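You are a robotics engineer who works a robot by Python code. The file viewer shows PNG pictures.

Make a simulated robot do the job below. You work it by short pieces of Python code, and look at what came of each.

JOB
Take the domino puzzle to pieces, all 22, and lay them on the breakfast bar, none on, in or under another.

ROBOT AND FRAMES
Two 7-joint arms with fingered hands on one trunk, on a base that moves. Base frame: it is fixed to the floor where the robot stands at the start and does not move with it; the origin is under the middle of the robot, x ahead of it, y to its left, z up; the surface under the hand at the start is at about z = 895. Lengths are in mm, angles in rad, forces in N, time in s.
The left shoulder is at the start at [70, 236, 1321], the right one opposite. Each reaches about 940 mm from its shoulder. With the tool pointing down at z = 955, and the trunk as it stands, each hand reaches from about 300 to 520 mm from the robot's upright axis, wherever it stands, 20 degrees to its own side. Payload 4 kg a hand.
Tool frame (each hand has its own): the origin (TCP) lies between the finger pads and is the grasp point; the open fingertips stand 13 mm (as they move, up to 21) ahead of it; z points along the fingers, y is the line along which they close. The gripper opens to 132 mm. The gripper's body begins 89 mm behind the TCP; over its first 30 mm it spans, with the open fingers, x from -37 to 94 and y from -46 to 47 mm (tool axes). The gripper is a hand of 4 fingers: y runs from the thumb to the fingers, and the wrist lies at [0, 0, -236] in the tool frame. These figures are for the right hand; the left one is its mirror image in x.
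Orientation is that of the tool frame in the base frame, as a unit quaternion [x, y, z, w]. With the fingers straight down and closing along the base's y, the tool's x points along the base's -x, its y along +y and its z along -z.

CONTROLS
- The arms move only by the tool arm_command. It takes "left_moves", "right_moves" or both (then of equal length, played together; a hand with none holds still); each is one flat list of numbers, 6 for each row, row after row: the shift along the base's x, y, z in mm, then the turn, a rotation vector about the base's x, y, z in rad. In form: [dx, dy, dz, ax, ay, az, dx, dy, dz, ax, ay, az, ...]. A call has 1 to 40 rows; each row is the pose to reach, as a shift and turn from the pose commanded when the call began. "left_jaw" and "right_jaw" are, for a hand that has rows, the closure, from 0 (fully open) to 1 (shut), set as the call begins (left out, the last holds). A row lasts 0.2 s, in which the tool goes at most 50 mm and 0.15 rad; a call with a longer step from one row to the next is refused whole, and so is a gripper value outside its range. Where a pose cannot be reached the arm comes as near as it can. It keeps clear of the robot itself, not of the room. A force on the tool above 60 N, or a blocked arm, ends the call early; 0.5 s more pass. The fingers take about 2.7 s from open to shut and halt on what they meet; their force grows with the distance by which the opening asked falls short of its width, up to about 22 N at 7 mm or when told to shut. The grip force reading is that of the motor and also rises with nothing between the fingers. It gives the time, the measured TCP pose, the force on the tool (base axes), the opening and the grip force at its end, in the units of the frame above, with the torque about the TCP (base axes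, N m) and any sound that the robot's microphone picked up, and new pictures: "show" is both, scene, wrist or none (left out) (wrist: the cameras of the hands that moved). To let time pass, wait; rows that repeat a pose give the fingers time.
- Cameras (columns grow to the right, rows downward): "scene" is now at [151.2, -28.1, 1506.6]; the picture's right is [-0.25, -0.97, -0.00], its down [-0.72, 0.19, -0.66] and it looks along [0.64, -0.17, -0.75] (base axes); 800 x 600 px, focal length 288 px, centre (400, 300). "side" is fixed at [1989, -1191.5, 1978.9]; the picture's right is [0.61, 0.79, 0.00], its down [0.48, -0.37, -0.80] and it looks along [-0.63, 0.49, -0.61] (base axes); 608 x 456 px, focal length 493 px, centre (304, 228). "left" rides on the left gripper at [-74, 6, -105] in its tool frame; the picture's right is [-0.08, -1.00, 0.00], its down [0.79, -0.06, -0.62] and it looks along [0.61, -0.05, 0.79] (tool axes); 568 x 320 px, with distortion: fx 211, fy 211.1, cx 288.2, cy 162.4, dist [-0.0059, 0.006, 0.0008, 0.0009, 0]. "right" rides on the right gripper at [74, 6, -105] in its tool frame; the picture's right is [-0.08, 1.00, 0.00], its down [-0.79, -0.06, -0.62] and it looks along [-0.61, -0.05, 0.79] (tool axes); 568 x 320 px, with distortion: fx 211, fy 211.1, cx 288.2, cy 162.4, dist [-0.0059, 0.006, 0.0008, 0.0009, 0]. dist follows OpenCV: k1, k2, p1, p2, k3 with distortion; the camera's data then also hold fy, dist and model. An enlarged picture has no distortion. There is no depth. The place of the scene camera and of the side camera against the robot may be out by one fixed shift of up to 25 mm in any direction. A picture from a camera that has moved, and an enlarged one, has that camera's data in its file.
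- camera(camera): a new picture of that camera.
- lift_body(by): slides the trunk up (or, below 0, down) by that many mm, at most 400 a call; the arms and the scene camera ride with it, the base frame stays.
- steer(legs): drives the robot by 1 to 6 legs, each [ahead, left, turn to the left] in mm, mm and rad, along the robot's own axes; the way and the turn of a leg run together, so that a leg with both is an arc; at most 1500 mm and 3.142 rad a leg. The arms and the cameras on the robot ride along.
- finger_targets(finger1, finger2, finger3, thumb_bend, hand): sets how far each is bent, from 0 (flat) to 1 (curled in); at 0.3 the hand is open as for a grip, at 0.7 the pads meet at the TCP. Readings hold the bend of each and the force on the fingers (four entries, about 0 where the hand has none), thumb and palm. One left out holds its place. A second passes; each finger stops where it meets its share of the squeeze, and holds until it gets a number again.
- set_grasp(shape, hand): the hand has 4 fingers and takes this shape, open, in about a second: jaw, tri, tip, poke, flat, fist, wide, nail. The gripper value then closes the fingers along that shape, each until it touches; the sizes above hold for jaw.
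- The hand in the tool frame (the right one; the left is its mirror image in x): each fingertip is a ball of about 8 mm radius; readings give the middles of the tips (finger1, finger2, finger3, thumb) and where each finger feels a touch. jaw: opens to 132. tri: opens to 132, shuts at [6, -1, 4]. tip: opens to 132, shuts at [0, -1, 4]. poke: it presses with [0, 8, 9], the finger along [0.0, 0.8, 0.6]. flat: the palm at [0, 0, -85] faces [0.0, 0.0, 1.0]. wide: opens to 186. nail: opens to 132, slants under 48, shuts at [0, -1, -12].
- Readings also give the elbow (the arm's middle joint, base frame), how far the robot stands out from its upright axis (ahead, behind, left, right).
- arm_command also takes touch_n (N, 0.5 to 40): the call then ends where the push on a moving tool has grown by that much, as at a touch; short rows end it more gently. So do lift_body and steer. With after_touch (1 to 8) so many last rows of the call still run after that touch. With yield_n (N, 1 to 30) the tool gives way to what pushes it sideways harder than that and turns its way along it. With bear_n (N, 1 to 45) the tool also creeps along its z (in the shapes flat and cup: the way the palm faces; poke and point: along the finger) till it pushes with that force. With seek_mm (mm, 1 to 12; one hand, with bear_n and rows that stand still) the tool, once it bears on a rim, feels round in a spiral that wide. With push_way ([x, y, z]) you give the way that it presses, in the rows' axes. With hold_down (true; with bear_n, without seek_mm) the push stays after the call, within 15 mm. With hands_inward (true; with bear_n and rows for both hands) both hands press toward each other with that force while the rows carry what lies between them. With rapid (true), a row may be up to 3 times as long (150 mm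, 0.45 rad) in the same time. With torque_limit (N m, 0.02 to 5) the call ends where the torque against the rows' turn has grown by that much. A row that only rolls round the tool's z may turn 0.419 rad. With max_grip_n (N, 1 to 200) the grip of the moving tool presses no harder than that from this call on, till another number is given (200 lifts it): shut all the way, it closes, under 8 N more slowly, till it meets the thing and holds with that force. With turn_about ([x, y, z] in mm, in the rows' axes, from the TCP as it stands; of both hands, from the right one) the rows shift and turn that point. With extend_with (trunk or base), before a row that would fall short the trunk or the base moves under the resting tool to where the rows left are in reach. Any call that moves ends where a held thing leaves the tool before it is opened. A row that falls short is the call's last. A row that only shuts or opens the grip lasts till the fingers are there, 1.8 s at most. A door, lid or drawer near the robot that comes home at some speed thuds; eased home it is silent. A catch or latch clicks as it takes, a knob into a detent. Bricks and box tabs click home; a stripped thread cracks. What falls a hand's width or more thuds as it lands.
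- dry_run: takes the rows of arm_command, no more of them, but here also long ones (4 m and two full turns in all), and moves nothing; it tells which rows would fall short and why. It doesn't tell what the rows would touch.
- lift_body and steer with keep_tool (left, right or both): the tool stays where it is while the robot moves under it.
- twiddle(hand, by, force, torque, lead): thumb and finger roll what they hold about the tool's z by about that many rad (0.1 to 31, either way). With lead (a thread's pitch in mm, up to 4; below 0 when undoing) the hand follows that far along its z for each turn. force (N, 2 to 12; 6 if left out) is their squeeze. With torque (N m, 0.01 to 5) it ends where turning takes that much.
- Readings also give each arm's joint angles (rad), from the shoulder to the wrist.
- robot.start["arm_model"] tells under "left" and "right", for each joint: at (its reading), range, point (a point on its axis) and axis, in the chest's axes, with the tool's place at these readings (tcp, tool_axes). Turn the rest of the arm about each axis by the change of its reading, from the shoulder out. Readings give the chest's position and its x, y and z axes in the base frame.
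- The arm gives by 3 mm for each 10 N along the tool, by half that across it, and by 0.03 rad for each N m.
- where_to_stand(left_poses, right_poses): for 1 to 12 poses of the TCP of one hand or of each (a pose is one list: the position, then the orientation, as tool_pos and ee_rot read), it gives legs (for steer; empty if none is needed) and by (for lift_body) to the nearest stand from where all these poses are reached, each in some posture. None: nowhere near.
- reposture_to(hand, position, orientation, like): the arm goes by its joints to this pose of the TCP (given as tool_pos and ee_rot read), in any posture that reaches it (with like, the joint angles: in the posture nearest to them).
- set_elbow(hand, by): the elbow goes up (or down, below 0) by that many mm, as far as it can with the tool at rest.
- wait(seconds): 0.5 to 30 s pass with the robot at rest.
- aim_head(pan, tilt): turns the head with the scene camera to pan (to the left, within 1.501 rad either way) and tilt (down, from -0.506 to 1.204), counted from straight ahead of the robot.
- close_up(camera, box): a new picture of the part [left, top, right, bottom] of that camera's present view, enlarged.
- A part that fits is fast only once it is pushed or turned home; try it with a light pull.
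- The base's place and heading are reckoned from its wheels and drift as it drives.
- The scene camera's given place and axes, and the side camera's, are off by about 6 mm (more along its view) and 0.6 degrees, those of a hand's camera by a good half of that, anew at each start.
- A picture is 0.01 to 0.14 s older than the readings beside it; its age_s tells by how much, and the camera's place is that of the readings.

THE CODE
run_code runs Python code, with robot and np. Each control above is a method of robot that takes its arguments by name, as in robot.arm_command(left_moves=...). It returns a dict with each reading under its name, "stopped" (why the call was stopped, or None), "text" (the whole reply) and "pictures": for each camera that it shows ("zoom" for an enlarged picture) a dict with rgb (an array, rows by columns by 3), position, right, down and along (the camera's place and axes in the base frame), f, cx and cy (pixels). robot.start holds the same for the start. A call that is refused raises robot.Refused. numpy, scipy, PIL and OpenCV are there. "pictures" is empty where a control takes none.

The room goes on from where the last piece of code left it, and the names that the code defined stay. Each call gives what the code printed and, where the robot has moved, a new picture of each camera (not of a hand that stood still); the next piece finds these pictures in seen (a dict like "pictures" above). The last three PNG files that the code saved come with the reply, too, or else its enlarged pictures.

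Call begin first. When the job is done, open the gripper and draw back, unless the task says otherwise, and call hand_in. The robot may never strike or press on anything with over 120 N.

Request:
begin()

```text
The code runs in /workdir/runs/start0.
time: 0.0
left_tool_pos: [529.0, -78.0, 1116.5]
left_ee_rot: [0.0, 1.0, 0.001, -0.001]
left_wrist_force: [0.7, -0.6, 0.1]
left_ft_torque: [0.01, 0.01, 0.01]
left_width: 131.9
left_grip_force: 0.1
left_shape: jaw
left_bend: [0.3, 0.3, 0.3, 0.3]
left_finger forces: [0.0, 0.1, 0.1, 0.0, 0.0, 0.0]
left_fingertips: [[-22.6, 74.2, 5.2], [0.1, 73.9, 4.8], [23.1, 74.3, 5.4], [0.3, -75.8, 4.7]]
left_joint angles: [2.194, -0.133, -2.129, 1.415, -1.016, 0.703, -1.569]
left_elbow: [355.0, 160.8, 1502.8]
right_tool_pos: [464.4, -521.8, 1091.7]
right_ee_rot: [0.0, 1.0, 0.001, 0.001]
right_wrist_force: [0.1, 0.3, 0.7]
right_ft_torque: [0.02, -0.03, -0.01]
right_width: 132.0
right_grip_force: 0.0
right_shape: jaw
right_bend: [0.3, 0.3, 0.3, 0.3]
right_finger forces: [0.0, 0.1, 0.0, 0.0, 0.1, 0.0]
right_fingertips: [[22.8, 73.4, 4.9], [-0.2, 74.6, 4.8], [-22.3, 73.8, 5.4], [0.1, -75.7, 4.1]]
right_joint angles: [-0.424, 2.164, 0.152, 1.726, -1.143, 0.475, 0.435]
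right_elbow: [177.4, -521.2, 1489.0]
trunk travel left (down, up): [-800.0, 140.0]
robot x, y, heading: [2.1, 2.7, 0.003]
stands out: [631.0, 288.0, 297.0, 609.0]
chest position: [4.7, -2.5, 1320.0]
chest axes: [[1.0, 0.0, -0.0034], [0.0, 1.0, 0.0022], [0.0034, -0.0022, 1.0]]
head pan, tilt: [-0.253, 0.84]
at 0 s; pictures: scene, right, left, side
```

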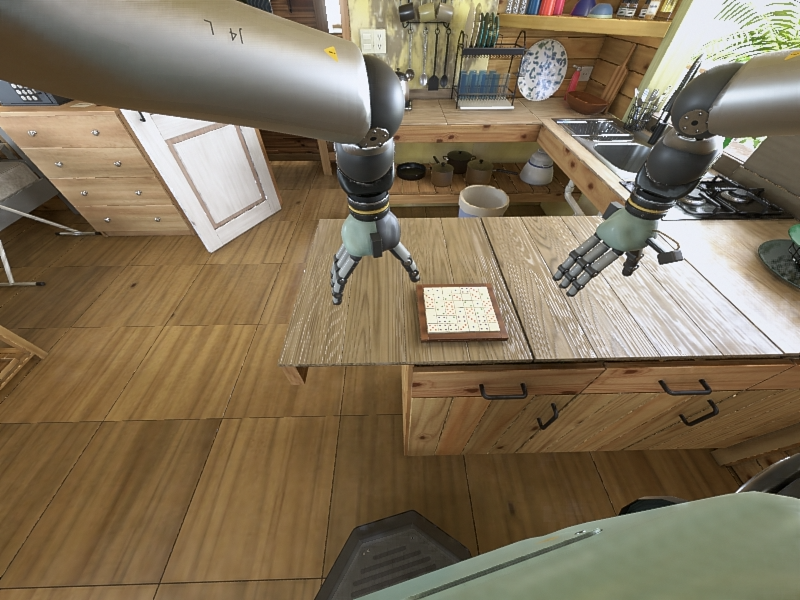

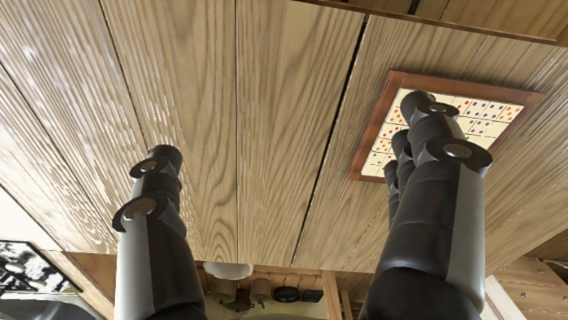

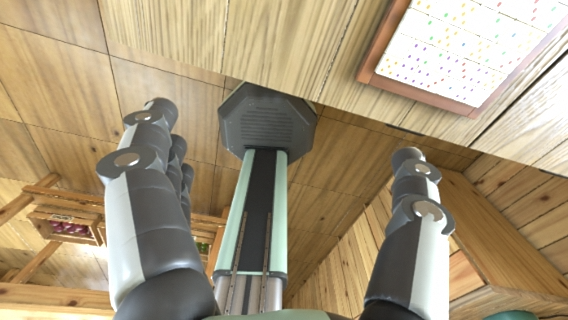

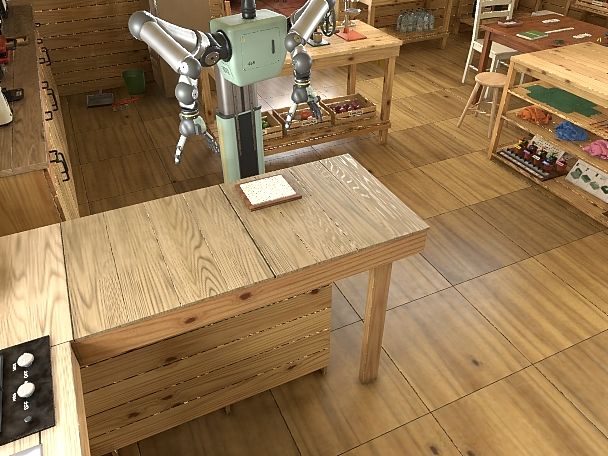

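```python
r=robot.close_up(camera='scene',box=[400,265,530,362])
r2=robot.close_up(camera='side',box=[220,160,320,235])
print(r['text'])
print(robot.start.keys())
print(robot.start['arm_model'])
import os; print(os.listdir('.'))
```

```text
6.15 times; it has an f, cx and cy of its own
dict_keys(['stopped', 'text', 'time', 'left_tool_pos', 'left_ee_rot', 'left_wrist_force', 'left_ft_torque', 'left_width', 'left_grip_force', 'left_shape', 'left_bend', 'left_finger forces', 'left_fingertips', 'left_joint angles', 'left_elbow', 'right_tool_pos', 'right_ee_rot', 'right_wrist_force', 'right_ft_torque', 'right_width', 'right_grip_force', 'right_shape', 'right_bend', 'right_finger forces', 'right_fingertips', 'right_joint angles', 'right_elbow', 'trunk travel left (down, up)', 'robot x, y, heading', 'stands out', 'chest position', 'chest axes', 'head pan, tilt', 'pictures', 'arm_model'])
{'left': {'at': [2.19475, -0.13265, -2.12878, 1.41546, -1.01631, 0.70354, -1.56923], 'range': [[-1.15192, 2.96706], [-0.40143, 2.56563], [-2.56563, 2.56563], [0.03491, 2.51327], [-1.46608, 1.46608], [-2.00713, 2.00713], [-3.00197, 3.00197]], 'point': [[65.6, 165.2, 0.1], [65.6, 238.4, 0.0], [149.2, 224.8, 60.6], [351.2, 166.5, 186.7], [470.7, -72.2, 96.0], [521.8, -72.5, 36.5], [522.1, -72.7, -18.5]], 'axis': [[0.0, -1.0, 0.0022], [-0.5869, 0.0018, 0.8096], [-0.8025, 0.131, -0.5821], [0.5546, 0.5234, -0.6469], [-0.7588, -0.0009, -0.6513], [0.0017, 1.0, -0.0034], [-0.0057, 0.0034, 1.0]], 'slides': [False, False, False, False, False, False, False], 'tcp': [523.2, -73.3, -199.9], 'tool_axes': [[-1.0, 0.0001, -0.0057], [0.0001, 1.0, -0.0034], [0.0057, -0.0034, -1.0]]}, 'right': {'at': [-0.42359, 2.16386, 0.15167, 1.72543, -1.14302, 0.47403, 0.43476], 'range': [[-1.15192, 2.96706], [-0.40143, 2.56563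], [-2.56563, 2.56563], [0.03491, 2.51327], [-1.46608, 1.46608], [-2.00713, 2.00713], [-3.00197, 3.00197]], 'point': [[65.6, -159.4, 0.9], [65.6, -232.6, 1.0], [89.3, -318.9, 54.4], [174.7, -517.6, 169.8], [440.5, -484.0, 82.2], [456.0, -516.7, 12.6], [456.4, -516.9, -42.4]], 'axis': [[0.0, -1.0, 0.0022], [-0.913, 0.0009, 0.408], [0.228, -0.8281, 0.5121], [0.1965, 0.5543, 0.8088], [0.3722, -0.8053, 0.4615], [0.9069, 0.4214, 0.0039], [0.0059, -0.0034, -1.0]], 'slides': [False, False, False, False, False, False, False], 'tcp': [457.4, -517.5, -223.8], 'tool_axes': [[-1.0, -0.0002, -0.0059], [-0.0002, 1.0, -0.0034], [0.0059, -0.0034, -1.0]]}}
['now.json', '.link', '.new', '.mark', '.shown', 'printed.txt', 'pics']
at 0 s; pictures: 002_zoom.png, 003_zoom.png
```

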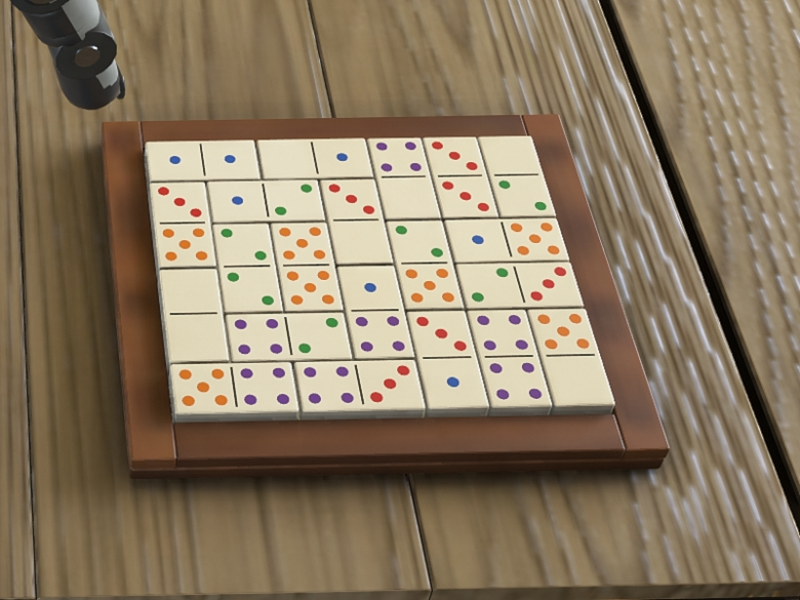

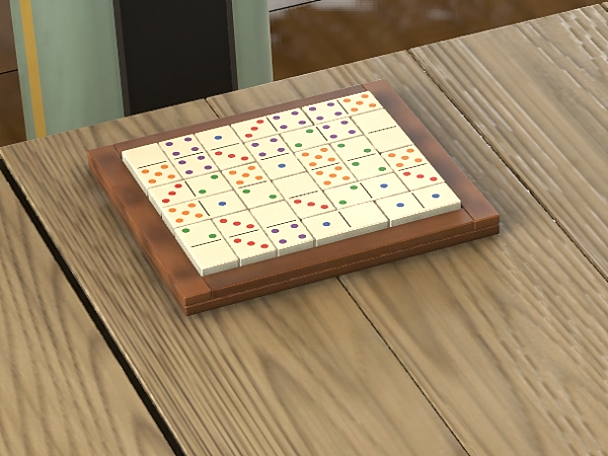

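```python
import time, cv2
from scipy.spatial.transform import Rotation as Rot
from PIL import Image
np.set_printoptions(precision=3,suppress=True,linewidth=150)
def ray(p,u,v):
    if p.get('dist') is not None:
        K=np.array([[p['f'],0,p['cx']],[0,p.get('fy',p['f']),p['cy']],[0,0,1]])
        x,y=cv2.undistortPoints(np.array([[[u,v]]],float),K,np.array(p['dist'],float))[0,0]
    else:
        x=(u-p['cx'])/p['f']; y=(v-p['cy'])/p['f']
    d=np.array(p['along'])+x*np.array(p['right'])+y*np.array(p['down'])
    return np.array(p['position'],float),d/np.linalg.norm(d)
def bp(p,u,v,z):
    o,d=ray(p,u,v); return o+d*(z-o[2])/d[2]
def tri(obs):
    A=np.zeros((3,3));b=np.zeros(3)
    for p,u,v in obs:
        o,d=ray(p,u,v);M=np.eye(3)-np.outer(d,d);A+=M;b+=M@o
    X=np.linalg.solve(A,b)
    res=[np.linalg.norm(np.cross(X-ray(*o)[0],ray(*o)[1])) for o in obs]
    return X,res
Z1=r['pictures']['zoom'];Z2=r2['pictures']['zoom']
print({k:v for k,v in Z1.items() if k!='rgb'})
print({k:v for k,v in robot.start['pictures']['right'].items() if k!='rgb'})
pairs=[((146,142),(461,201)),((532,136),(202,270)),((614,406),(122,151)),((173,414),(371,91))]
for a,b in pairs:
    print(tri([(Z1,*a),(Z2,*b)]), bp(Z1,*a,912))
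for a in [(103,122),(559,115),(668,450),(130,461)]:
    print(bp(Z1,*a,908))
S=robot.start['pictures']['scene']
for a in [(279,365),(320,219),(600,216),(780,355),(535,360),(482,218)]:
    print(a,bp(S,*a,895))
```

```text
{'position': array([ 151.2,  -28.1, 1506.6]), 'right': array([-0.25 , -0.968, -0.001]), 'down': array([-0.723,  0.188, -0.665]), 'along': array([ 0.644, -0.165, -0.747]), 'f': 1769.8, 'cx': 0.0, 'cy': 216.9, 'age_s': 0.02}
{'position': array([ 390.6, -516.7, 1196.4]), 'right': array([0.077, 0.997, 0.001]), 'down': array([ 0.786, -0.061,  0.615]), 'along': array([ 0.614, -0.046, -0.788]), 'f': 211.0, 'cx': 288.2, 'cy': 162.4, 'fy': 211.1, 'dist': array([-0.006,  0.006,  0.001,  0.001,  0.   ]), 'model': 'radial', 'age_s': 0.034}
(array([ 689.895, -230.461,  918.548]), [np.float64(5.873667031991907), np.float64(5.873667031991883)]) [ 692.046 -237.427  912.   ]
(array([ 649.212, -403.924,  917.459]), [np.float64(7.039096084866585), np.float64(7.039096084866422)]) [ 650.347 -413.648  912.   ]
(array([ 499.861, -368.675,  917.316]), [np.float64(6.475820927119979), np.float64(6.475820927119821)]) [ 499.915 -377.642  912.   ]
(array([ 541.442, -194.977,  917.188]), [np.float64(5.728121532340428), np.float64(5.728121532340424)]) [ 541.517 -201.194  912.   ]
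[ 713.444 -223.06   908.   ]
[ 663.303 -434.896  908.   ]
[ 476.942 -390.845  908.   ]
[ 526.52  -178.354  908.   ]
(279, 365) [550.731 165.906 895.   ]
(320, 219) [1153.946   27.858  895.   ]
(600, 216) [  903.714 -1014.849   895.   ]
(780, 355) [  273.691 -1011.773   895.   ]
(535, 360) [ 410.534 -428.773  895.   ]
(482, 218) [1005.145 -570.644  895.   ]
at 0 s; pictures: none, as the robot has not moved
```

```python
a=robot.set_grasp(shape='nail',hand='right')
print(a['text'])
a=robot.arm_command(right_moves=[0]*6*8,right_jaw=1-40/132)
print(a['text'])
p=robot.camera(camera='scene')['pictures']['scene']
def proj(p,X):
    d=np.array(X,float)-p['position']; z=d@p['along']; x=d@p['right']/z; y=d@p['down']/z
    if p.get('dist') is not None:
        k1,k2,p1,p2,k3=p['dist']; r2=x*x+y*y; k=1+k1*r2+k2*r2*r2+k3*r2**3
        x,y=x*k+2*p1*x*y+p2*(r2+2*x*x), y*k+p1*(r2+2*y*y)+2*p2*x*y
    return np.array([p['cx']+p['f']*x,p['cy']+p.get('fy',p['f'])*y])
u,v=proj(p,a['right_tool_pos']);print(u,v)
z1=robot.close_up(camera='scene',box=[int(u-66),int(v-70),int(u+66),int(v+29)])
z2=robot.close_up(camera='right',box=[200,110,380,211])
```

```text
time: 0.9
left_tool_pos: [528.7, -77.9, 1116.6]
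left_ee_rot: [0.0, 1.0, 0.001, -0.001]
left_wrist_force: [0.3, -0.2, 0.2]
left_ft_torque: [-0.03, -0.03, -0.01]
left_width: 131.9
left_grip_force: 0.1
left_shape: jaw
left_bend: [0.3, 0.3, 0.3, 0.3]
left_finger forces: [0.0, 0.1, 0.0, 0.0, 0.0, 0.0]
left_fingertips: [[-22.6, 74.2, 5.2], [0.1, 73.9, 4.8], [23.1, 74.3, 5.4], [0.3, -75.8, 4.7]]
left_joint angles: [2.196, -0.133, -2.129, 1.415, -1.018, 0.705, -1.569]
left_elbow: [355.0, 160.8, 1502.8]
right_tool_pos: [464.1, -521.5, 1091.4]
right_ee_rot: [0.0, 1.0, 0.001, 0.0]
right_wrist_force: [0.7, -0.2, -0.8]
right_ft_torque: [-0.03, 0.01, 0.01]
right_width: 132.1
right_grip_force: 0.1
right_shape: nail
right_bend: [0.06, 0.3, 0.06, 0.25]
right_finger forces: [0.0, 0.0, 0.1, 0.1, 0.0, 0.0]
right_fingertips: [[22.6, 98.1, -9.9], [-0.2, 74.6, 4.8], [-23.3, 98.0, -8.5], [0.2, -76.2, 4.1]]
right_joint angles: [-0.424, 2.164, 0.152, 1.726, -1.143, 0.475, 0.435]
right_elbow: [178.1, -518.7, 1486.0]
trunk travel left (down, up): [-800.0, 140.0]
robot x, y, heading: [2.1, 2.7, 0.003]
stands out: [631.0, 288.0, 297.0, 609.0]
chest position: [4.7, -2.5, 1320.0]
chest axes: [[1.0, 0.0, -0.0034], [0.0, 1.0, 0.0022], [0.0034, -0.0022, 1.0]]
head pan, tilt: [-0.253, 0.84]
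time: 5.5
left_tool_pos: [528.7, -77.8, 1116.6]
left_ee_rot: [0.0, 1.0, 0.001, -0.001]
left_wrist_force: [-0.9, 0.3, -0.1]
left_mean force: [0.0, 0.0, 0.05]
left_ft_torque: [0.0, 0.02, 0.0]
left_width: 131.9
left_grip_force: 0.0
left_shape: jaw
left_bend: [0.3, 0.3, 0.3, 0.3]
left_finger forces: [0.1, 0.0, 0.1, 0.0, 0.0, 0.0]
left_fingertips: [[-22.6, 74.2, 5.2], [0.1, 73.9, 4.8], [23.1, 74.3, 5.4], [0.3, -75.8, 4.7]]
left_joint angles: [2.196, -0.133, -2.129, 1.415, -1.018, 0.705, -1.569]
left_elbow: [355.0, 160.8, 1502.8]
right_tool_pos: [464.1, -520.5, 1092.8]
right_ee_rot: [0.0, 1.0, 0.001, 0.0]
right_wrist_force: [0.2, 0.0, 0.3]
right_mean force: [0.0, 0.13, -0.14]
right_ft_torque: [0.0, -0.01, 0.0]
right_width: 38.7
right_grip_force: 0.2
right_shape: nail
right_bend: [0.01, 0.62, 0.01, 0.43]
right_finger forces: [0.0, 0.1, 0.0, 0.0, 0.1, 0.0]
right_fingertips: [[22.6, 102.0, -11.7], [-0.1, 27.7, -10.6], [-23.6, 102.4, -12.0], [-0.4, -29.6, -12.7]]
right_joint angles: [-0.415, 2.162, 0.15, 1.731, -1.148, 0.475, 0.436]
right_elbow: [180.0, -522.4, 1491.0]
right joints allow a turn about the tool's z of: [2.618, -3.665]
trunk travel left (down, up): [-800.0, 140.0]
robot x, y, heading: [2.1, 2.7, 0.003]
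stands out: [631.0, 288.0, 297.0, 602.0]
chest position: [4.7, -2.5, 1320.0]
chest axes: [[1.0, 0.0, -0.0034], [0.0, 1.0, 0.0022], [0.0034, -0.0022, 1.0]]
head pan, tilt: [-0.253, 0.84]
593.8618000049729 278.88443147709415
at 6 s; pictures: scene, right, side, 007_zoom.png, 008_zoom.png
```

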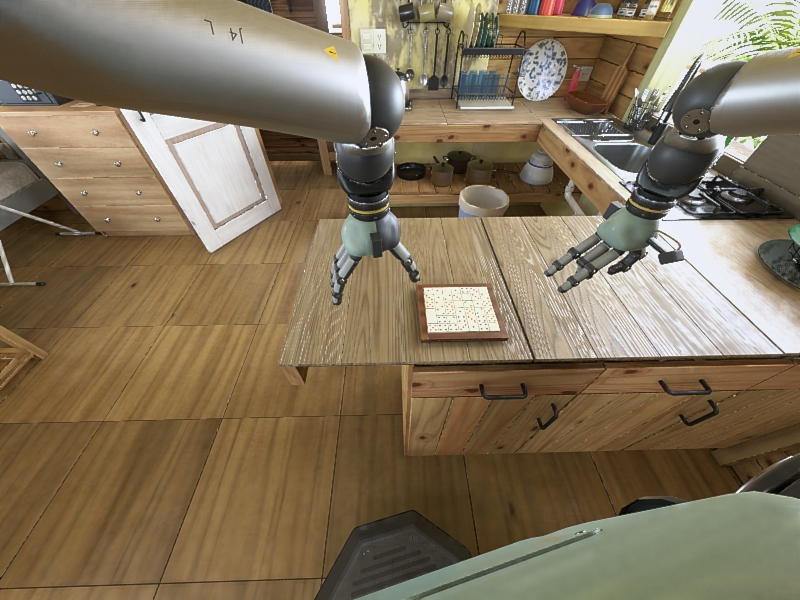

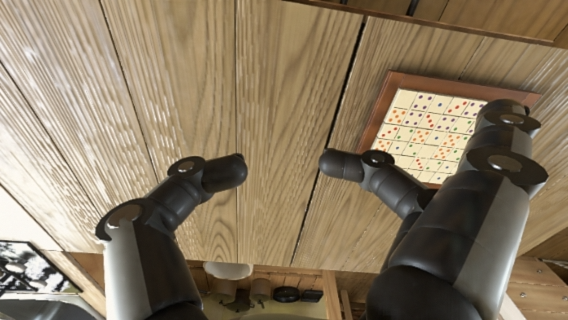

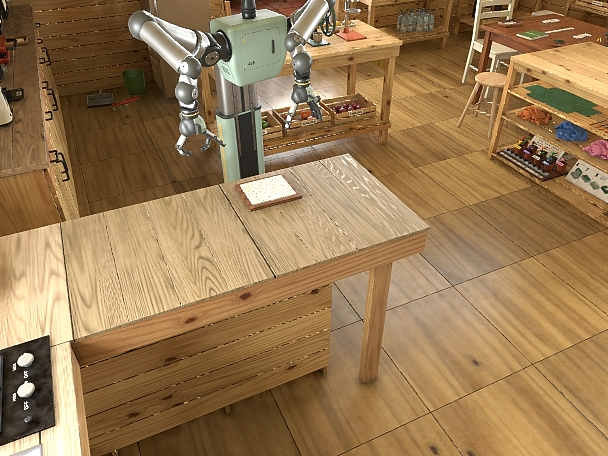

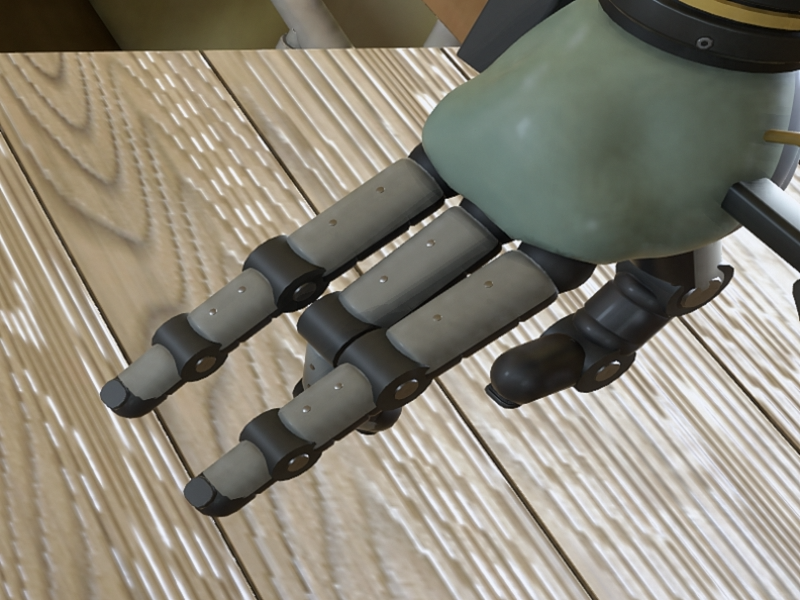

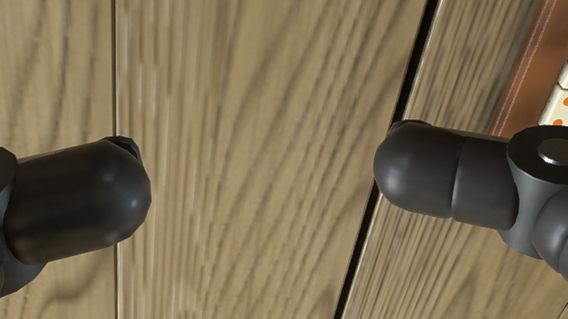

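```python
from scipy.optimize import least_squares
AM=robot.start['arm_model']
def fk(hand,q):
    m=AM[hand];R=np.eye(3);t=np.zeros(3)
    for i in range(7):
        ax=np.array(m['axis'][i]);ax/=np.linalg.norm(ax);pt=np.array(m['point'][i])
        Ri=Rot.from_rotvec(ax*(q[i]-m['at'][i])).as_matrix()
        t=t+R@(pt-Ri@pt);R=R@Ri
    return R@np.array(m['tcp'])+t, R@np.array(m['tool_axes']).T
R0=np.diag([-1.,1,-1])
def ik(hand,p,R,q0=None,marg=0.08):
    m=AM[hand];rg=np.array(m['range']);q0=np.array(m['at']) if q0 is None else q0
    def f(q):
        P,RR=fk(hand,q)
        return np.r_[(P-p),200*Rot.from_matrix(RR@R.T).as_rotvec(),0.05*(q-q0)]
    s=least_squares(f,np.clip(q0,rg[:,0]+marg+1e-3,rg[:,1]-marg-1e-3),bounds=(rg[:,0]+marg,rg[:,1]-marg),max_nfev=60)
    return s.x,np.linalg.norm(s.fun[:6])
for dz in [0,-100,-200,-280]:
    print('trunk',dz)
    for x in [700,650,600,550,450,400,350]:
        print(x,''.join('#' if ik('right',np.array([x,y,905-1320-dz]),R0)[1]<1 else '.' for y in range(200,-751,-100)))
```

```text
trunk 0
700 ..........
650 ..........
600 ..........
550 ..........
450 .....####.
400 .....#####
350 .....#####
trunk -100
700 ..........
650 ..........
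600 .......#..
550 .....####.
450 ....######
400 ....######
350 ....######
trunk -200
700 ..........
650 ..........
600 ......##..
550 .....#####
450 ....######
400 ....######
350 ......####
trunk -280
700 ..........
650 ..........
600 ..........
550 .....####.
450 ....######
400 ....######
350 ....######
at 6 s; pictures: none, as the robot has not moved
```

```python
qL=np.array(AM['left']['at'])
print(fk('left',qL)[0], fk('right',qL)[0],fk('right',qL*np.array([1,1,-1,1,-1,1,-1]))[0])
rng=np.random.default_rng(0)
rg=np.array(AM['right']['range'])
sols=[]
for i in range(40):
    q,e=ik('right',np.array([480,-230,905-1220]),R0,rng.uniform(rg[:,0],rg[:,1]))
    if e<1: sols.append(q)
for s in sorted(sols,key=lambda s:s[0]): print(s)
U=np.array([0.973,-0.229,0]);V=np.array([0.229,0.973,0])
for a,z in [((405,456),0),((740,447),0),((402,366),860),((500,398),790),((290,384),0)]:
    X=bp(S,*a,z);print(a,X,X@U,X@V)
for a in [(279,365),(535,360),(780,355)]:
    X=bp(S,*a,895);print(a,X,X@U,X@V)
```

```text
[ 523.2  -73.3 -199.9] [ 523.359   78.26  -200.224] [ 582.073 -466.952 -156.318]
[-1.072  2.45   0.866  1.985 -1.085  0.207  1.208]
[-1.028  2.479  0.798  1.991 -1.026  0.226  1.225]
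[-1.02   2.486  0.785  1.993 -1.014  0.23   1.229]
[-1.02   2.486  0.785  1.993 -1.014  0.23   1.229]
[-1.02   2.486  0.785  1.993 -1.014  0.23   1.229]
[-1.02   2.486  0.785  1.993 -1.014  0.23   1.229]
[-1.02   2.486  0.785  1.993 -1.014  0.23   1.229]
[-1.02   2.486  0.785  1.993 -1.014  0.23   1.229]
[ 1.78   0.803 -1.863  1.949 -1.386  0.087  1.133]
[ 1.78   0.803 -1.863  1.949 -1.386  0.087  1.133]
[ 1.78   0.803 -1.863  1.949 -1.386  0.087  1.133]
[ 1.78   0.803 -1.863  1.949 -1.386  0.087  1.133]
[ 2.133  0.648 -2.374  1.995 -0.999  0.235  1.234]
(405, 456) [ 487.83  -137.426    0.   ] 506.1292637179807 -22.002441321647098
(740, 447) [  121.999 -1708.685     0.   ] 509.9941319827428 -1634.6121700497365
(402, 366) [ 493.59 -120.81  860.  ] 507.92822277245443 -4.516348403171654
(500, 398) [ 379.803 -350.372  790.   ] 449.7832701565057 -253.93701396022234
(290, 384) [997.577 388.01    0.   ] 881.7883009168123 605.9789609823854
(279, 365) [550.731 165.906 895.   ] 497.8691438730026 287.5437207669802
(535, 360) [ 410.534 -428.773  895.   ] 497.6386372060257 -323.1839898222875
(780, 355) [  273.691 -1011.773   895.   ] 497.9972572121739 -921.7801790877473
at 6 s; pictures: none, as the robot has not moved
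```

```python
qB=np.array([2.133,0.648,-2.374,1.995,-0.999,0.235,1.234]); qA=np.array([-1.02,2.486,0.785,1.993,-1.014,0.23,1.229])
for dz in [-50,-120,-200]:
    print('trunk',dz, list(range(200,-751,-100)))
    for x in [650,600,550,500,450,400,350]:
        print(x,''.join('#' if ik('right',np.array([x,y,905-1320-dz]),R0,qB)[1]<1 else '.' for y in range(200,-751,-100)),'  ',''.join('#' if ik('right',np.array([x,y,905-1320-dz]),R0,qA)[1]<1 else '.' for y in range(200,-751,-100)))
```

```text
trunk -50 [200, 100, 0, -100, -200, -300, -400, -500, -600, -700]
650 ..######..    ..........
600 ..#######.    ..........
550 .########.    ......##..
500 .#########    .....####.
450 .#########    .....#####
400 .#########    .....#####
350 .#########    .....#####
trunk -120 [200, 100, 0, -100, -200, -300, -400, -500, -600, -700]
650 ..######..    ..........
600 ..#######.    ......##..
550 .########.    .....####.
500 .#########    .....#####
450 .#########    ....######
400 .######...    ....######
350 .###.#..##    .....#####
trunk -200 [200, 100, 0, -100, -200, -300, -400, -500, -600, -700]
650 ..#####...    ..........
600 ..######..    ......##..
550 .#######..    .....#####
500 .######...    ....######
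450 .######...    ....######
400 .#####....    ....######
350 .###......    ......####
at 6 s; pictures: none, as the robot has not moved
```

```python
a=robot.steer(legs=[[0,0,-0.234],[130,-20,0]])
print(a['text'])
```

```text
time: 8.4
left_tool_pos: [621.0, -252.0, 1116.9]
left_ee_rot: [0.12, 0.993, 0.001, -0.002]
left_wrist_force: [0.0, -0.6, -0.7]
left_ft_torque: [0.0, -0.01, 0.03]
left_width: 131.9
left_grip_force: 0.0
left_shape: jaw
left_bend: [0.3, 0.3, 0.3, 0.3]
left_finger forces: [0.0, 0.1, 0.1, 0.1, 0.0, 0.1]
left_fingertips: [[-22.6, 74.2, 5.2], [0.1, 73.9, 4.8], [23.1, 74.3, 5.4], [0.3, -75.8, 4.7]]
left_joint angles: [2.196, -0.133, -2.129, 1.415, -1.018, 0.705, -1.569]
left_elbow: [508.0, 27.1, 1504.2]
right_tool_pos: [451.7, -666.5, 1092.1]
right_ee_rot: [0.118, 0.993, 0.002, 0.0]
right_wrist_force: [0.6, -0.1, -0.5]
right_ft_torque: [0.0, 0.0, -0.01]
right_width: 38.7
right_grip_force: 0.1
right_shape: nail
right_bend: [0.01, 0.62, 0.01, 0.43]
right_finger forces: [0.1, 0.1, 0.1, 0.1, 0.1, 0.1]
right_fingertips: [[22.6, 102.0, -11.7], [-0.1, 27.7, -10.6], [-23.6, 102.4, -12.0], [-0.4, -29.6, -12.7]]
right_joint angles: [-0.414, 2.162, 0.148, 1.731, -1.148, 0.475, 0.435]
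right_elbow: [172.6, -598.7, 1488.4]
trunk travel left (down, up): [-800.0, 140.0]
robot x, y, heading: [125.4, -52.4, -0.24]
stands out: [632.0, 288.0, 297.0, 602.0]
chest position: [127.3, -55.0, 1320.2]
chest axes: [[0.9718, -0.236, -0.0041], [0.236, 0.9718, 0.0023], [0.0035, -0.0032, 1.0]]
head pan, tilt: [-0.253, 0.84]
at 8 s; pictures: scene, right, left, side
```

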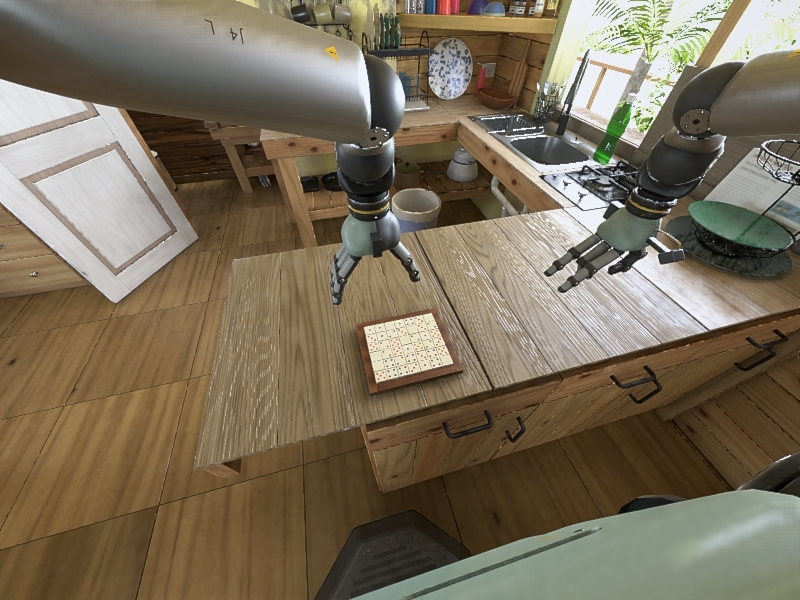

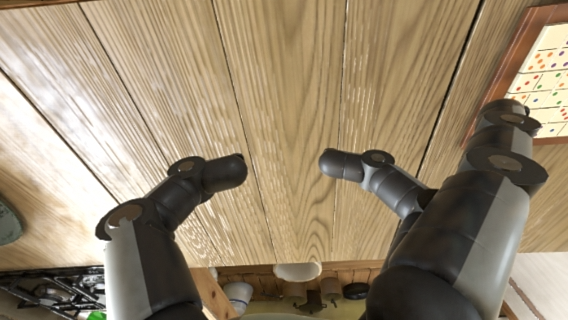

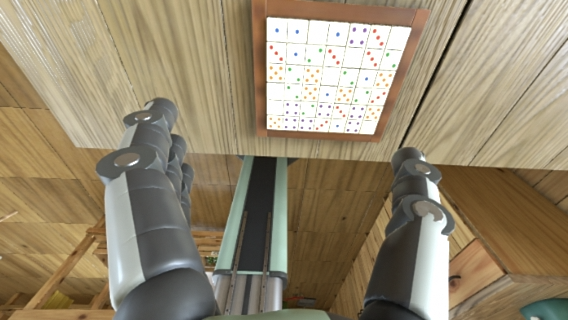

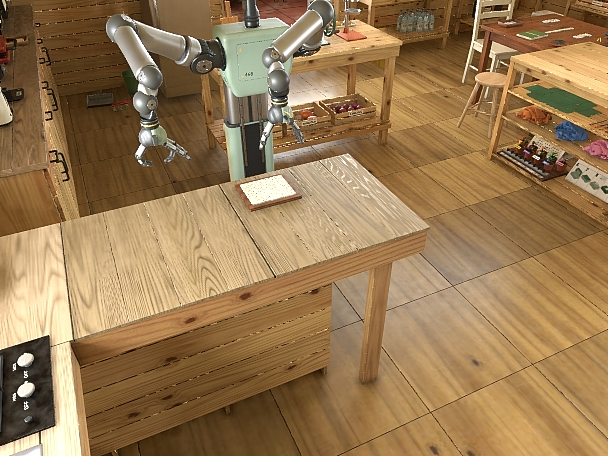

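```python
TH=-0.234
RB=Rot.from_euler('z',TH).as_matrix(); OB=np.array([125.4,-52.4,0])
def W(p): return RB@np.array(p,float)+OB
def B(p): return RB.T@(np.array(p,float)-OB)
def Rz(a): return Rot.from_euler('z',a).as_matrix()
def Rx(a): return Rot.from_euler('x',a).as_matrix()
def Ry(a): return Rot.from_euler('y',a).as_matrix()
def ori(yaw=0): return Rz(yaw)@R0
last=a
def upd(x):
    global last
    if 'right_tool_pos' in x: last=x
    return x
def pose(h='right',s=None):
    s=s or last
    return B(s[h+'_tool_pos']), RB.T@Rot.from_quat(s[h+'_ee_rot']).as_matrix()
def tips(h='right',s=None):
    s=s or last; p,R=pose(h,s); return np.array(s[h+'_fingertips'])@R.T+p
def rows_to(dp,rv,step=40,astep=0.12,n=None):
    n=n or max(1,int(np.ceil(np.linalg.norm(dp)/step)),int(np.ceil(np.linalg.norm(rv)/astep)))
    return [np.r_[RB@dp*k/n,RB@rv*k/n] for k in range(1,n+1)]
def cmd(h,rows,jaw=None,**kw):
    k={h+'_moves':[float(x) for x in np.ravel(rows)]}
    if jaw is not None: k[h+'_jaw']=float(jaw)
    x=upd(robot.arm_command(**k,**kw))
    if x['stopped']: print('STOP:',x['stopped'])
    return x
def rel(h,dp,rv=(0,0,0),step=40,astep=0.12,hold=0,n=None,**kw):
    rows=rows_to(np.array(dp,float),np.array(rv,float),step,astep,n); rows+= [rows[-1]]*hold
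    return cmd(h,rows,**kw)
def goto(h,p,R=None,**kw):
    p0,Rc=pose(h); R=Rc if R is None else R
    return rel(h,np.array(p,float)-p0,Rot.from_matrix(R@Rc.T).as_rotvec(),**kw)
def st(h='right'):
    p,R=pose(h); F=last.get(h+'_mean force',last[h+'_wrist_force'])
    print(h,'p',p.round(1),'rv',Rot.from_matrix(R@R0.T).as_rotvec().round(3),'F',(RB.T@np.array(F)).round(2),'w',last[h+'_width'],'ff',last[h+'_finger forces'],'t',last['time'])
def Bcam(p):
    q=dict(p); q['position']=B(p['position'])
    for k in('right','down','along'): q[k]=RB.T@np.array(p[k])
    return q
def cam(c): return Bcam(robot.camera(camera=c)['pictures'][c])
def zoom(c,box): return Bcam(robot.close_up(camera=c,box=[int(round(x)) for x in box])['pictures']['zoom'])
st('left');st('right')
goto('left',[480,200,1116],ori(0));st('left')
print(last['left_joint angles'])
q,e=ik('right',np.array([480,-350,1090-1320]),R0,qB);print(q,e)
x=upd(robot.reposture_to(hand='right',position=list(W([480,-350,1100])),orientation=list(Rot.from_matrix(RB@ori(0)).as_quat()),like=list(q)))
print(x['text'])
```

```text
left p [ 528.4  -79.2 1116.9] rv [ 0.002  0.004 -0.007] F [ 0.14 -0.58 -0.7 ] w 131.9 ff [0.0, 0.1, 0.1, 0.1, 0.0, 0.1] t 8.4
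right p [ 459.8 -521.7 1092.1] rv [ 0.004  0.    -0.003] F [ 0.61  0.04 -0.5 ] w 38.7 ff [0.1, 0.1, 0.1, 0.1, 0.1, 0.1] t 8.4
left p [ 479.2  204.1 1117.1] rv [-0.006 -0.003  0.003] F [-0.08  1.63  0.4 ] w 132.0 ff [0.0, 0.1, 0.0, 0.1, 0.1, 0.1] t 10.4
[2.328, 0.635, -2.224, 2.026, -1.164, 0.459, -1.845]
[ 2.412  0.892 -2.486  1.937 -1.207  0.388  0.881] 9.604304813994949e-06
time: 17.0
left_tool_pos: [638.4, 32.6, 1117.1]
left_ee_rot: [0.115, 0.993, -0.002, -0.001]
left_wrist_force: [0.7, 0.0, -0.4]
left_ft_torque: [0.01, -0.01, 0.01]
left_width: 132.0
left_grip_force: 0.0
left_shape: jaw
left_bend: [0.3, 0.3, 0.3, 0.3]
left_finger forces: [0.0, 0.0, 0.0, 0.1, 0.0, 0.1]
left_fingertips: [[-22.6, 74.2, 5.2], [0.1, 73.9, 4.8], [23.1, 74.3, 5.4], [0.3, -75.8, 4.7]]
left_joint angles: [2.327, 0.632, -2.222, 2.026, -1.166, 0.459, -1.841]
left_elbow: [509.7, 288.6, 1510.7]
right_tool_pos: [511.7, -503.7, 1099.7]
right_ee_rot: [0.118, 0.993, 0.001, -0.001]
right_wrist_force: [-0.4, 0.4, 0.5]
right_ft_torque: [-0.02, 0.03, 0.02]
right_width: 39.1
right_grip_force: 0.0
right_shape: nail
right_bend: [0.01, 0.62, 0.01, 0.43]
right_finger forces: [0.0, 0.0, 0.0, 0.0, 0.1, 0.0]
right_fingertips: [[22.8, 102.6, -12.2], [-0.1, 27.7, -10.6], [-23.5, 103.2, -12.8], [-0.4, -29.6, -12.7]]
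right_joint angles: [2.393, 0.922, -2.393, 1.943, -1.293, 0.386, 0.876]
right_elbow: [241.7, -595.0, 1470.8]
trunk travel left (down, up): [-800.0, 140.0]
robot x, y, heading: [125.2, -52.3, -0.242]
stands out: [581.0, 288.0, 500.0, 584.0]
chest position: [127.9, -52.8, 1320.2]
chest axes: [[0.9717, -0.2361, -0.0033], [0.2361, 0.9717, 0.0005], [0.0031, -0.0013, 1.0]]
head pan, tilt: [-0.253, 0.84]
at 17 s; pictures: scene, right, left, side
```

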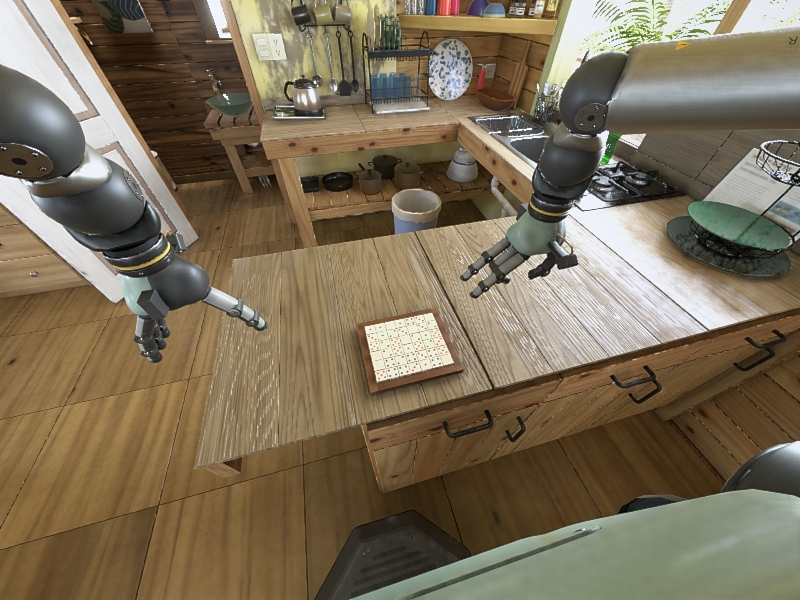

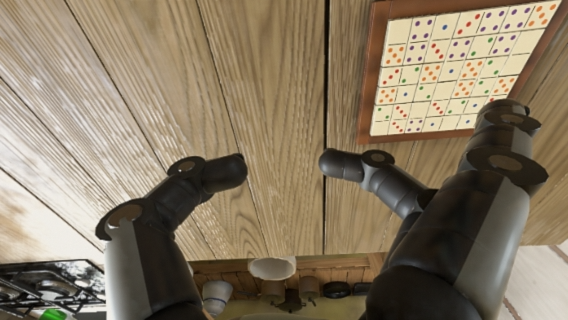

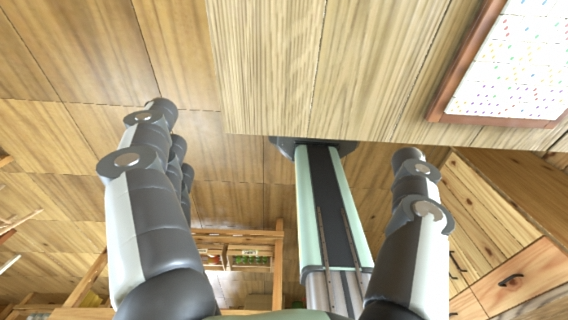

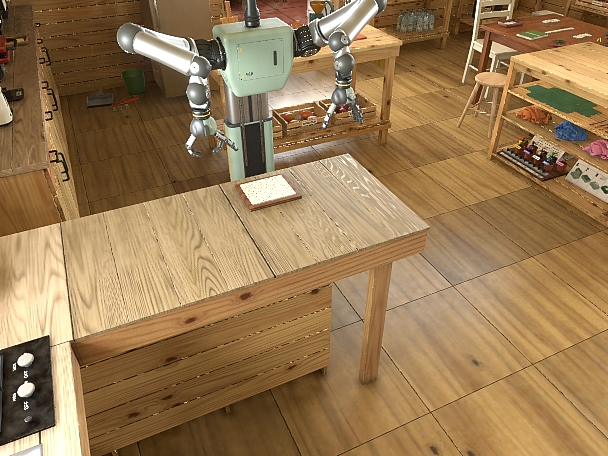

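```python
upd(robot.lift_body(by=-80))
upd(robot.aim_head(pan=-0.2,tilt=1.0))
st('right')
goto('right',[520,-140,1000],ori(0));st()
p1=cam('right')
u,v=proj(p1,[515,-140,912]);print(u,v)
z1=zoom('right',[200,0,380,101])
z2=zoom('right',[110,0,470,203])
```

```text
right p [ 479.1 -348.7 1022.3] rv [ 0.002  0.002 -0.003] F [-0.66 -0.26 -0.7 ] w 39.1 ff [0.1, 0.1, 0.0, 0.0, 0.0, 0.1] t 19.7
right p [ 521.5 -141.4  996.1] rv [-0.     0.004  0.003] F [-0.17 -0.14  0.6 ] w 39.1 ff [0.0, 0.0, 0.0, 0.1, 0.0, 0.0] t 22.0
291.8307137141963 93.92769116119386
at 22 s; pictures: scene, right, left, side, 019_zoom.png, 020_zoom.png
```

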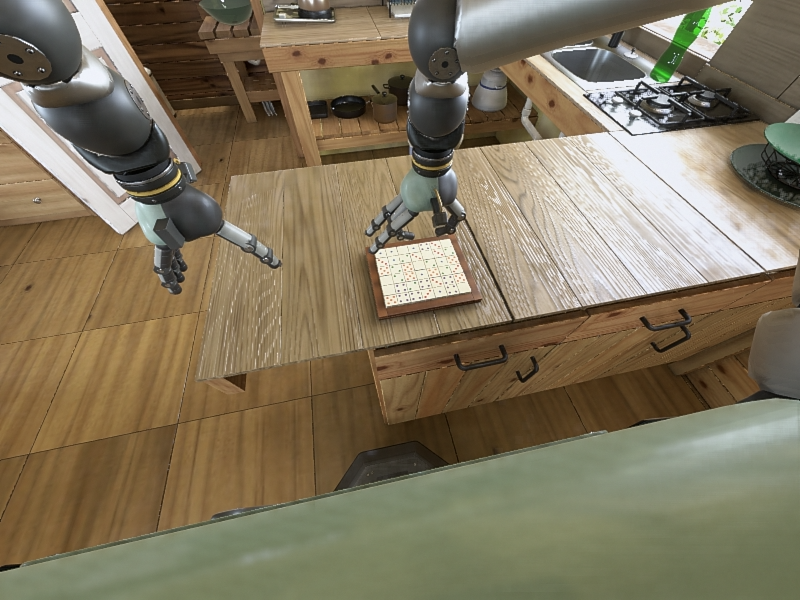

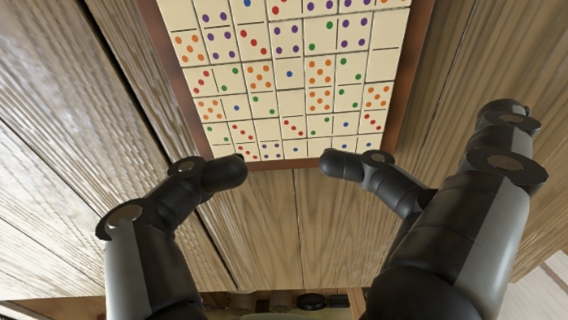

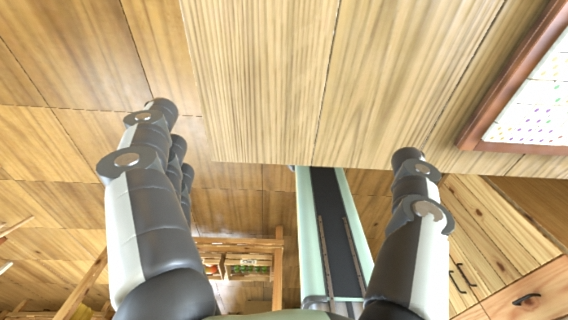

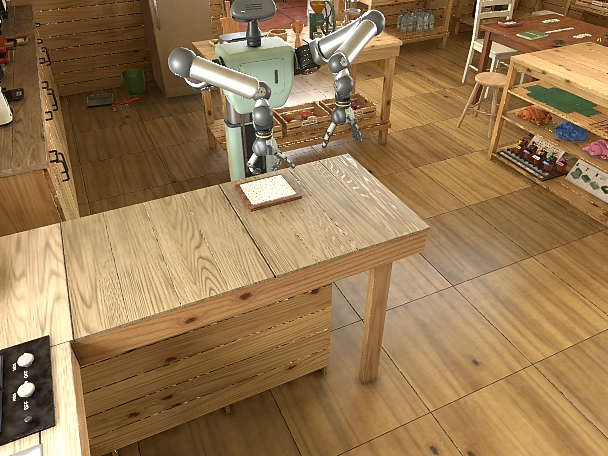

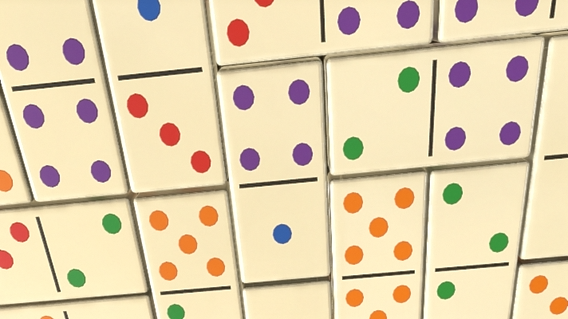

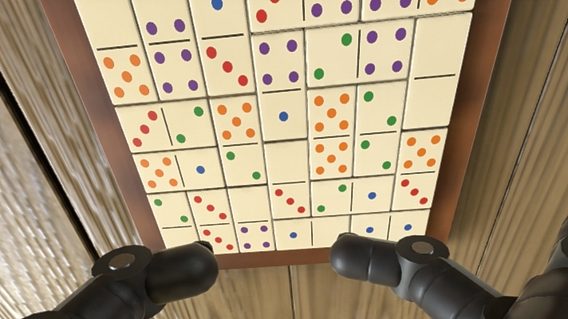

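```python
RL=Rx(-np.pi/4)@ori(np.pi/2)
goto('left',[490,120,1020],RL);st('left');print(last['left_joint angles'])
goto('left',[490,90,950],RL);st('left');print(last['left_joint angles'])
goto('right',[490,-100,960],ori(-np.pi/2));st();print(last['right_joint angles'])
p=cam('left');u,v=proj(p,pose()[0]);print(u,v,p['position'])
z1=zoom('left',[u-70,v-45,u+70,v+34])
u,v=proj(p,[450,-40,905])
z2=zoom('left',[u-48,v-27,u+48,v+27])
```

```text
left p [ 489.2  121.7 1019.8] rv [-0.606  0.613  1.48 ] F [ 0.29 -0.34  0.2 ] w 132.0 ff [0.0, 0.0, 0.0, 0.1, 0.1, 0.0] t 26.0
[1.843, 1.068, -1.89, 2.007, -0.747, 0.503, -0.435]
left p [491.8  89.6 952.2] rv [-0.611  0.613  1.485] F [-0.18 -0.56 -0.2 ] w 132.0 ff [0.0, 0.0, 0.0, 0.0, 0.0, 0.1] t 26.9
[1.717, 0.974, -1.957, 1.976, -0.609, 0.377, -0.457]
right p [490.1 -97.2 962.1] rv [-0.004 -0.001 -1.571] F [-0.22 -0.36  0.1 ] w 39.1 ff [0.0, 0.0, 0.0, 0.0, 0.1, 0.0] t 30.2
[1.951, 0.419, -1.953, 1.874, -1.258, 0.264, 2.997]
280.18362730810384 180.32047196243485 [484.004 216.013 973.5  ]
at 30 s; pictures: scene, right, left, side, 026_zoom.png, 027_zoom.png
```

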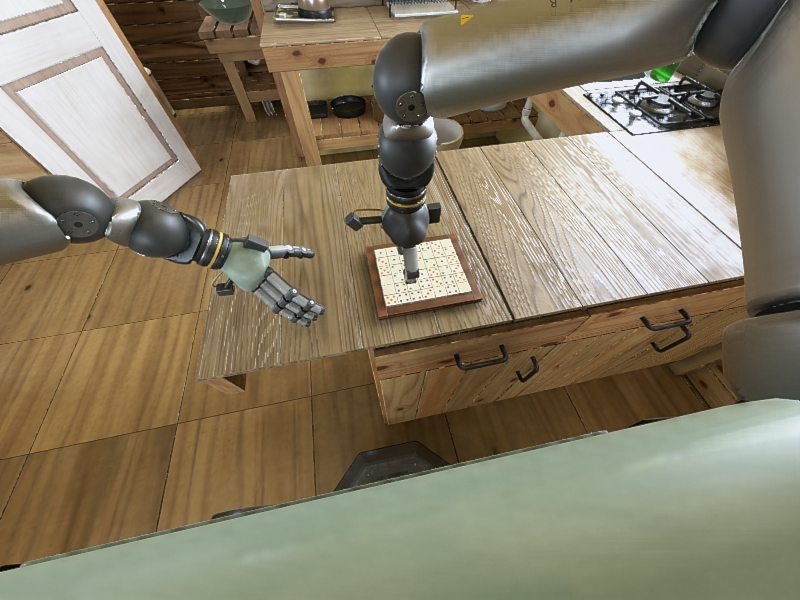

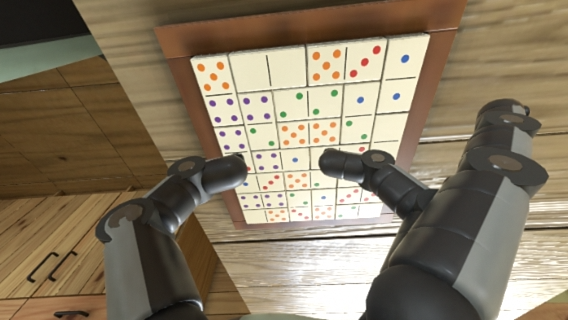

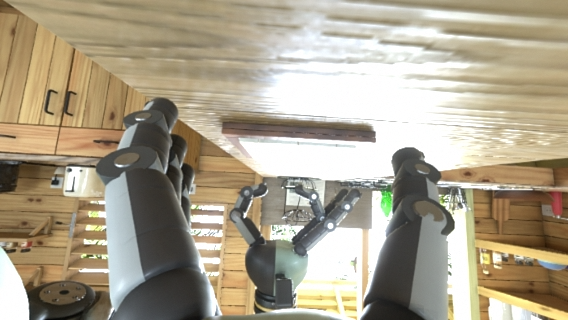

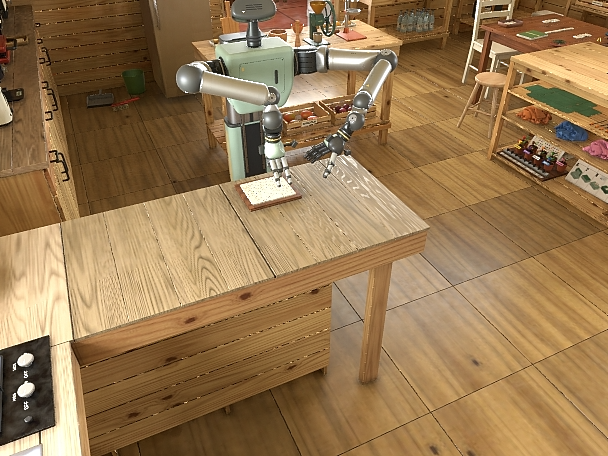

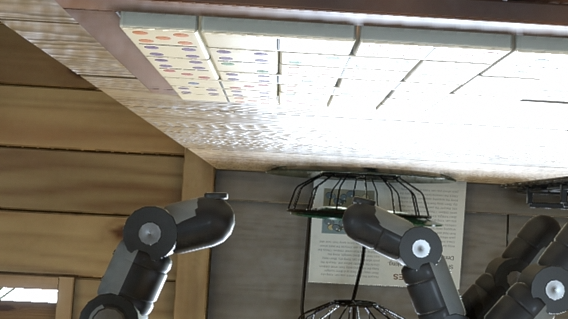

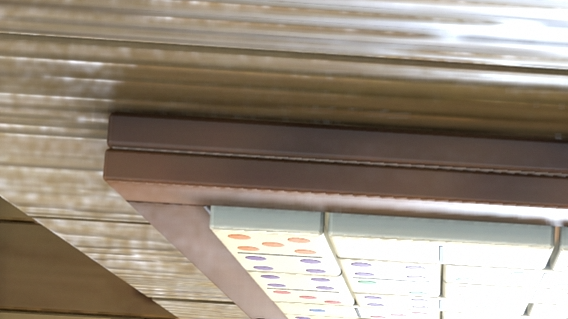

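```python
def show(p,name,rot180=False,scale=2):
    im=p['rgb'] if isinstance(p,dict) else p
    if rot180: im=im[::-1,::-1]
    im=cv2.resize(np.ascontiguousarray(im),None,fx=scale,fy=scale,interpolation=cv2.INTER_CUBIC)
    Image.fromarray(im).save(name)
def bpp(p,u,v,axis,val):
    o,d=ray(p,u,v); return o+d*(val-o[axis])/d[axis]
ZL=z2; ZN=z1
rel('right',[0,0,20])
upd(robot.set_grasp(shape='tip',hand='right'))
for w in [62,35]:
    x=rel('right',[0,0,0],hold=8,jaw=1-w/132);print(x['right_width'],x['right_fingertips'],x['right_bend'])
    goto('right',[490,-100,960],ori(-np.pi/2))
    p=cam('left');u,v=proj(p,pose()[0])
    z=zoom('left',[u-70,v-20,u+100,v+76]);show(z,f'tip{w}.png',True)
show(ZN,'nail.png',True)
```

```text
61.9 [[22.7, 100.8, -9.5], [0.2, 38.3, 5.7], [-23.0, 100.8, -10.5], [0.4, -40.4, 4.3]] [0.02, 0.52, 0.02, 0.51]
34.6 [[23.0, 98.5, -9.3], [0.4, 25.0, 5.3], [-22.8, 98.9, -9.0], [0.5, -27.3, 3.2]] [0.03, 0.59, 0.03, 0.59]
at 40 s; pictures: scene, right, side, tip62.png, tip35.png, nail.png
```

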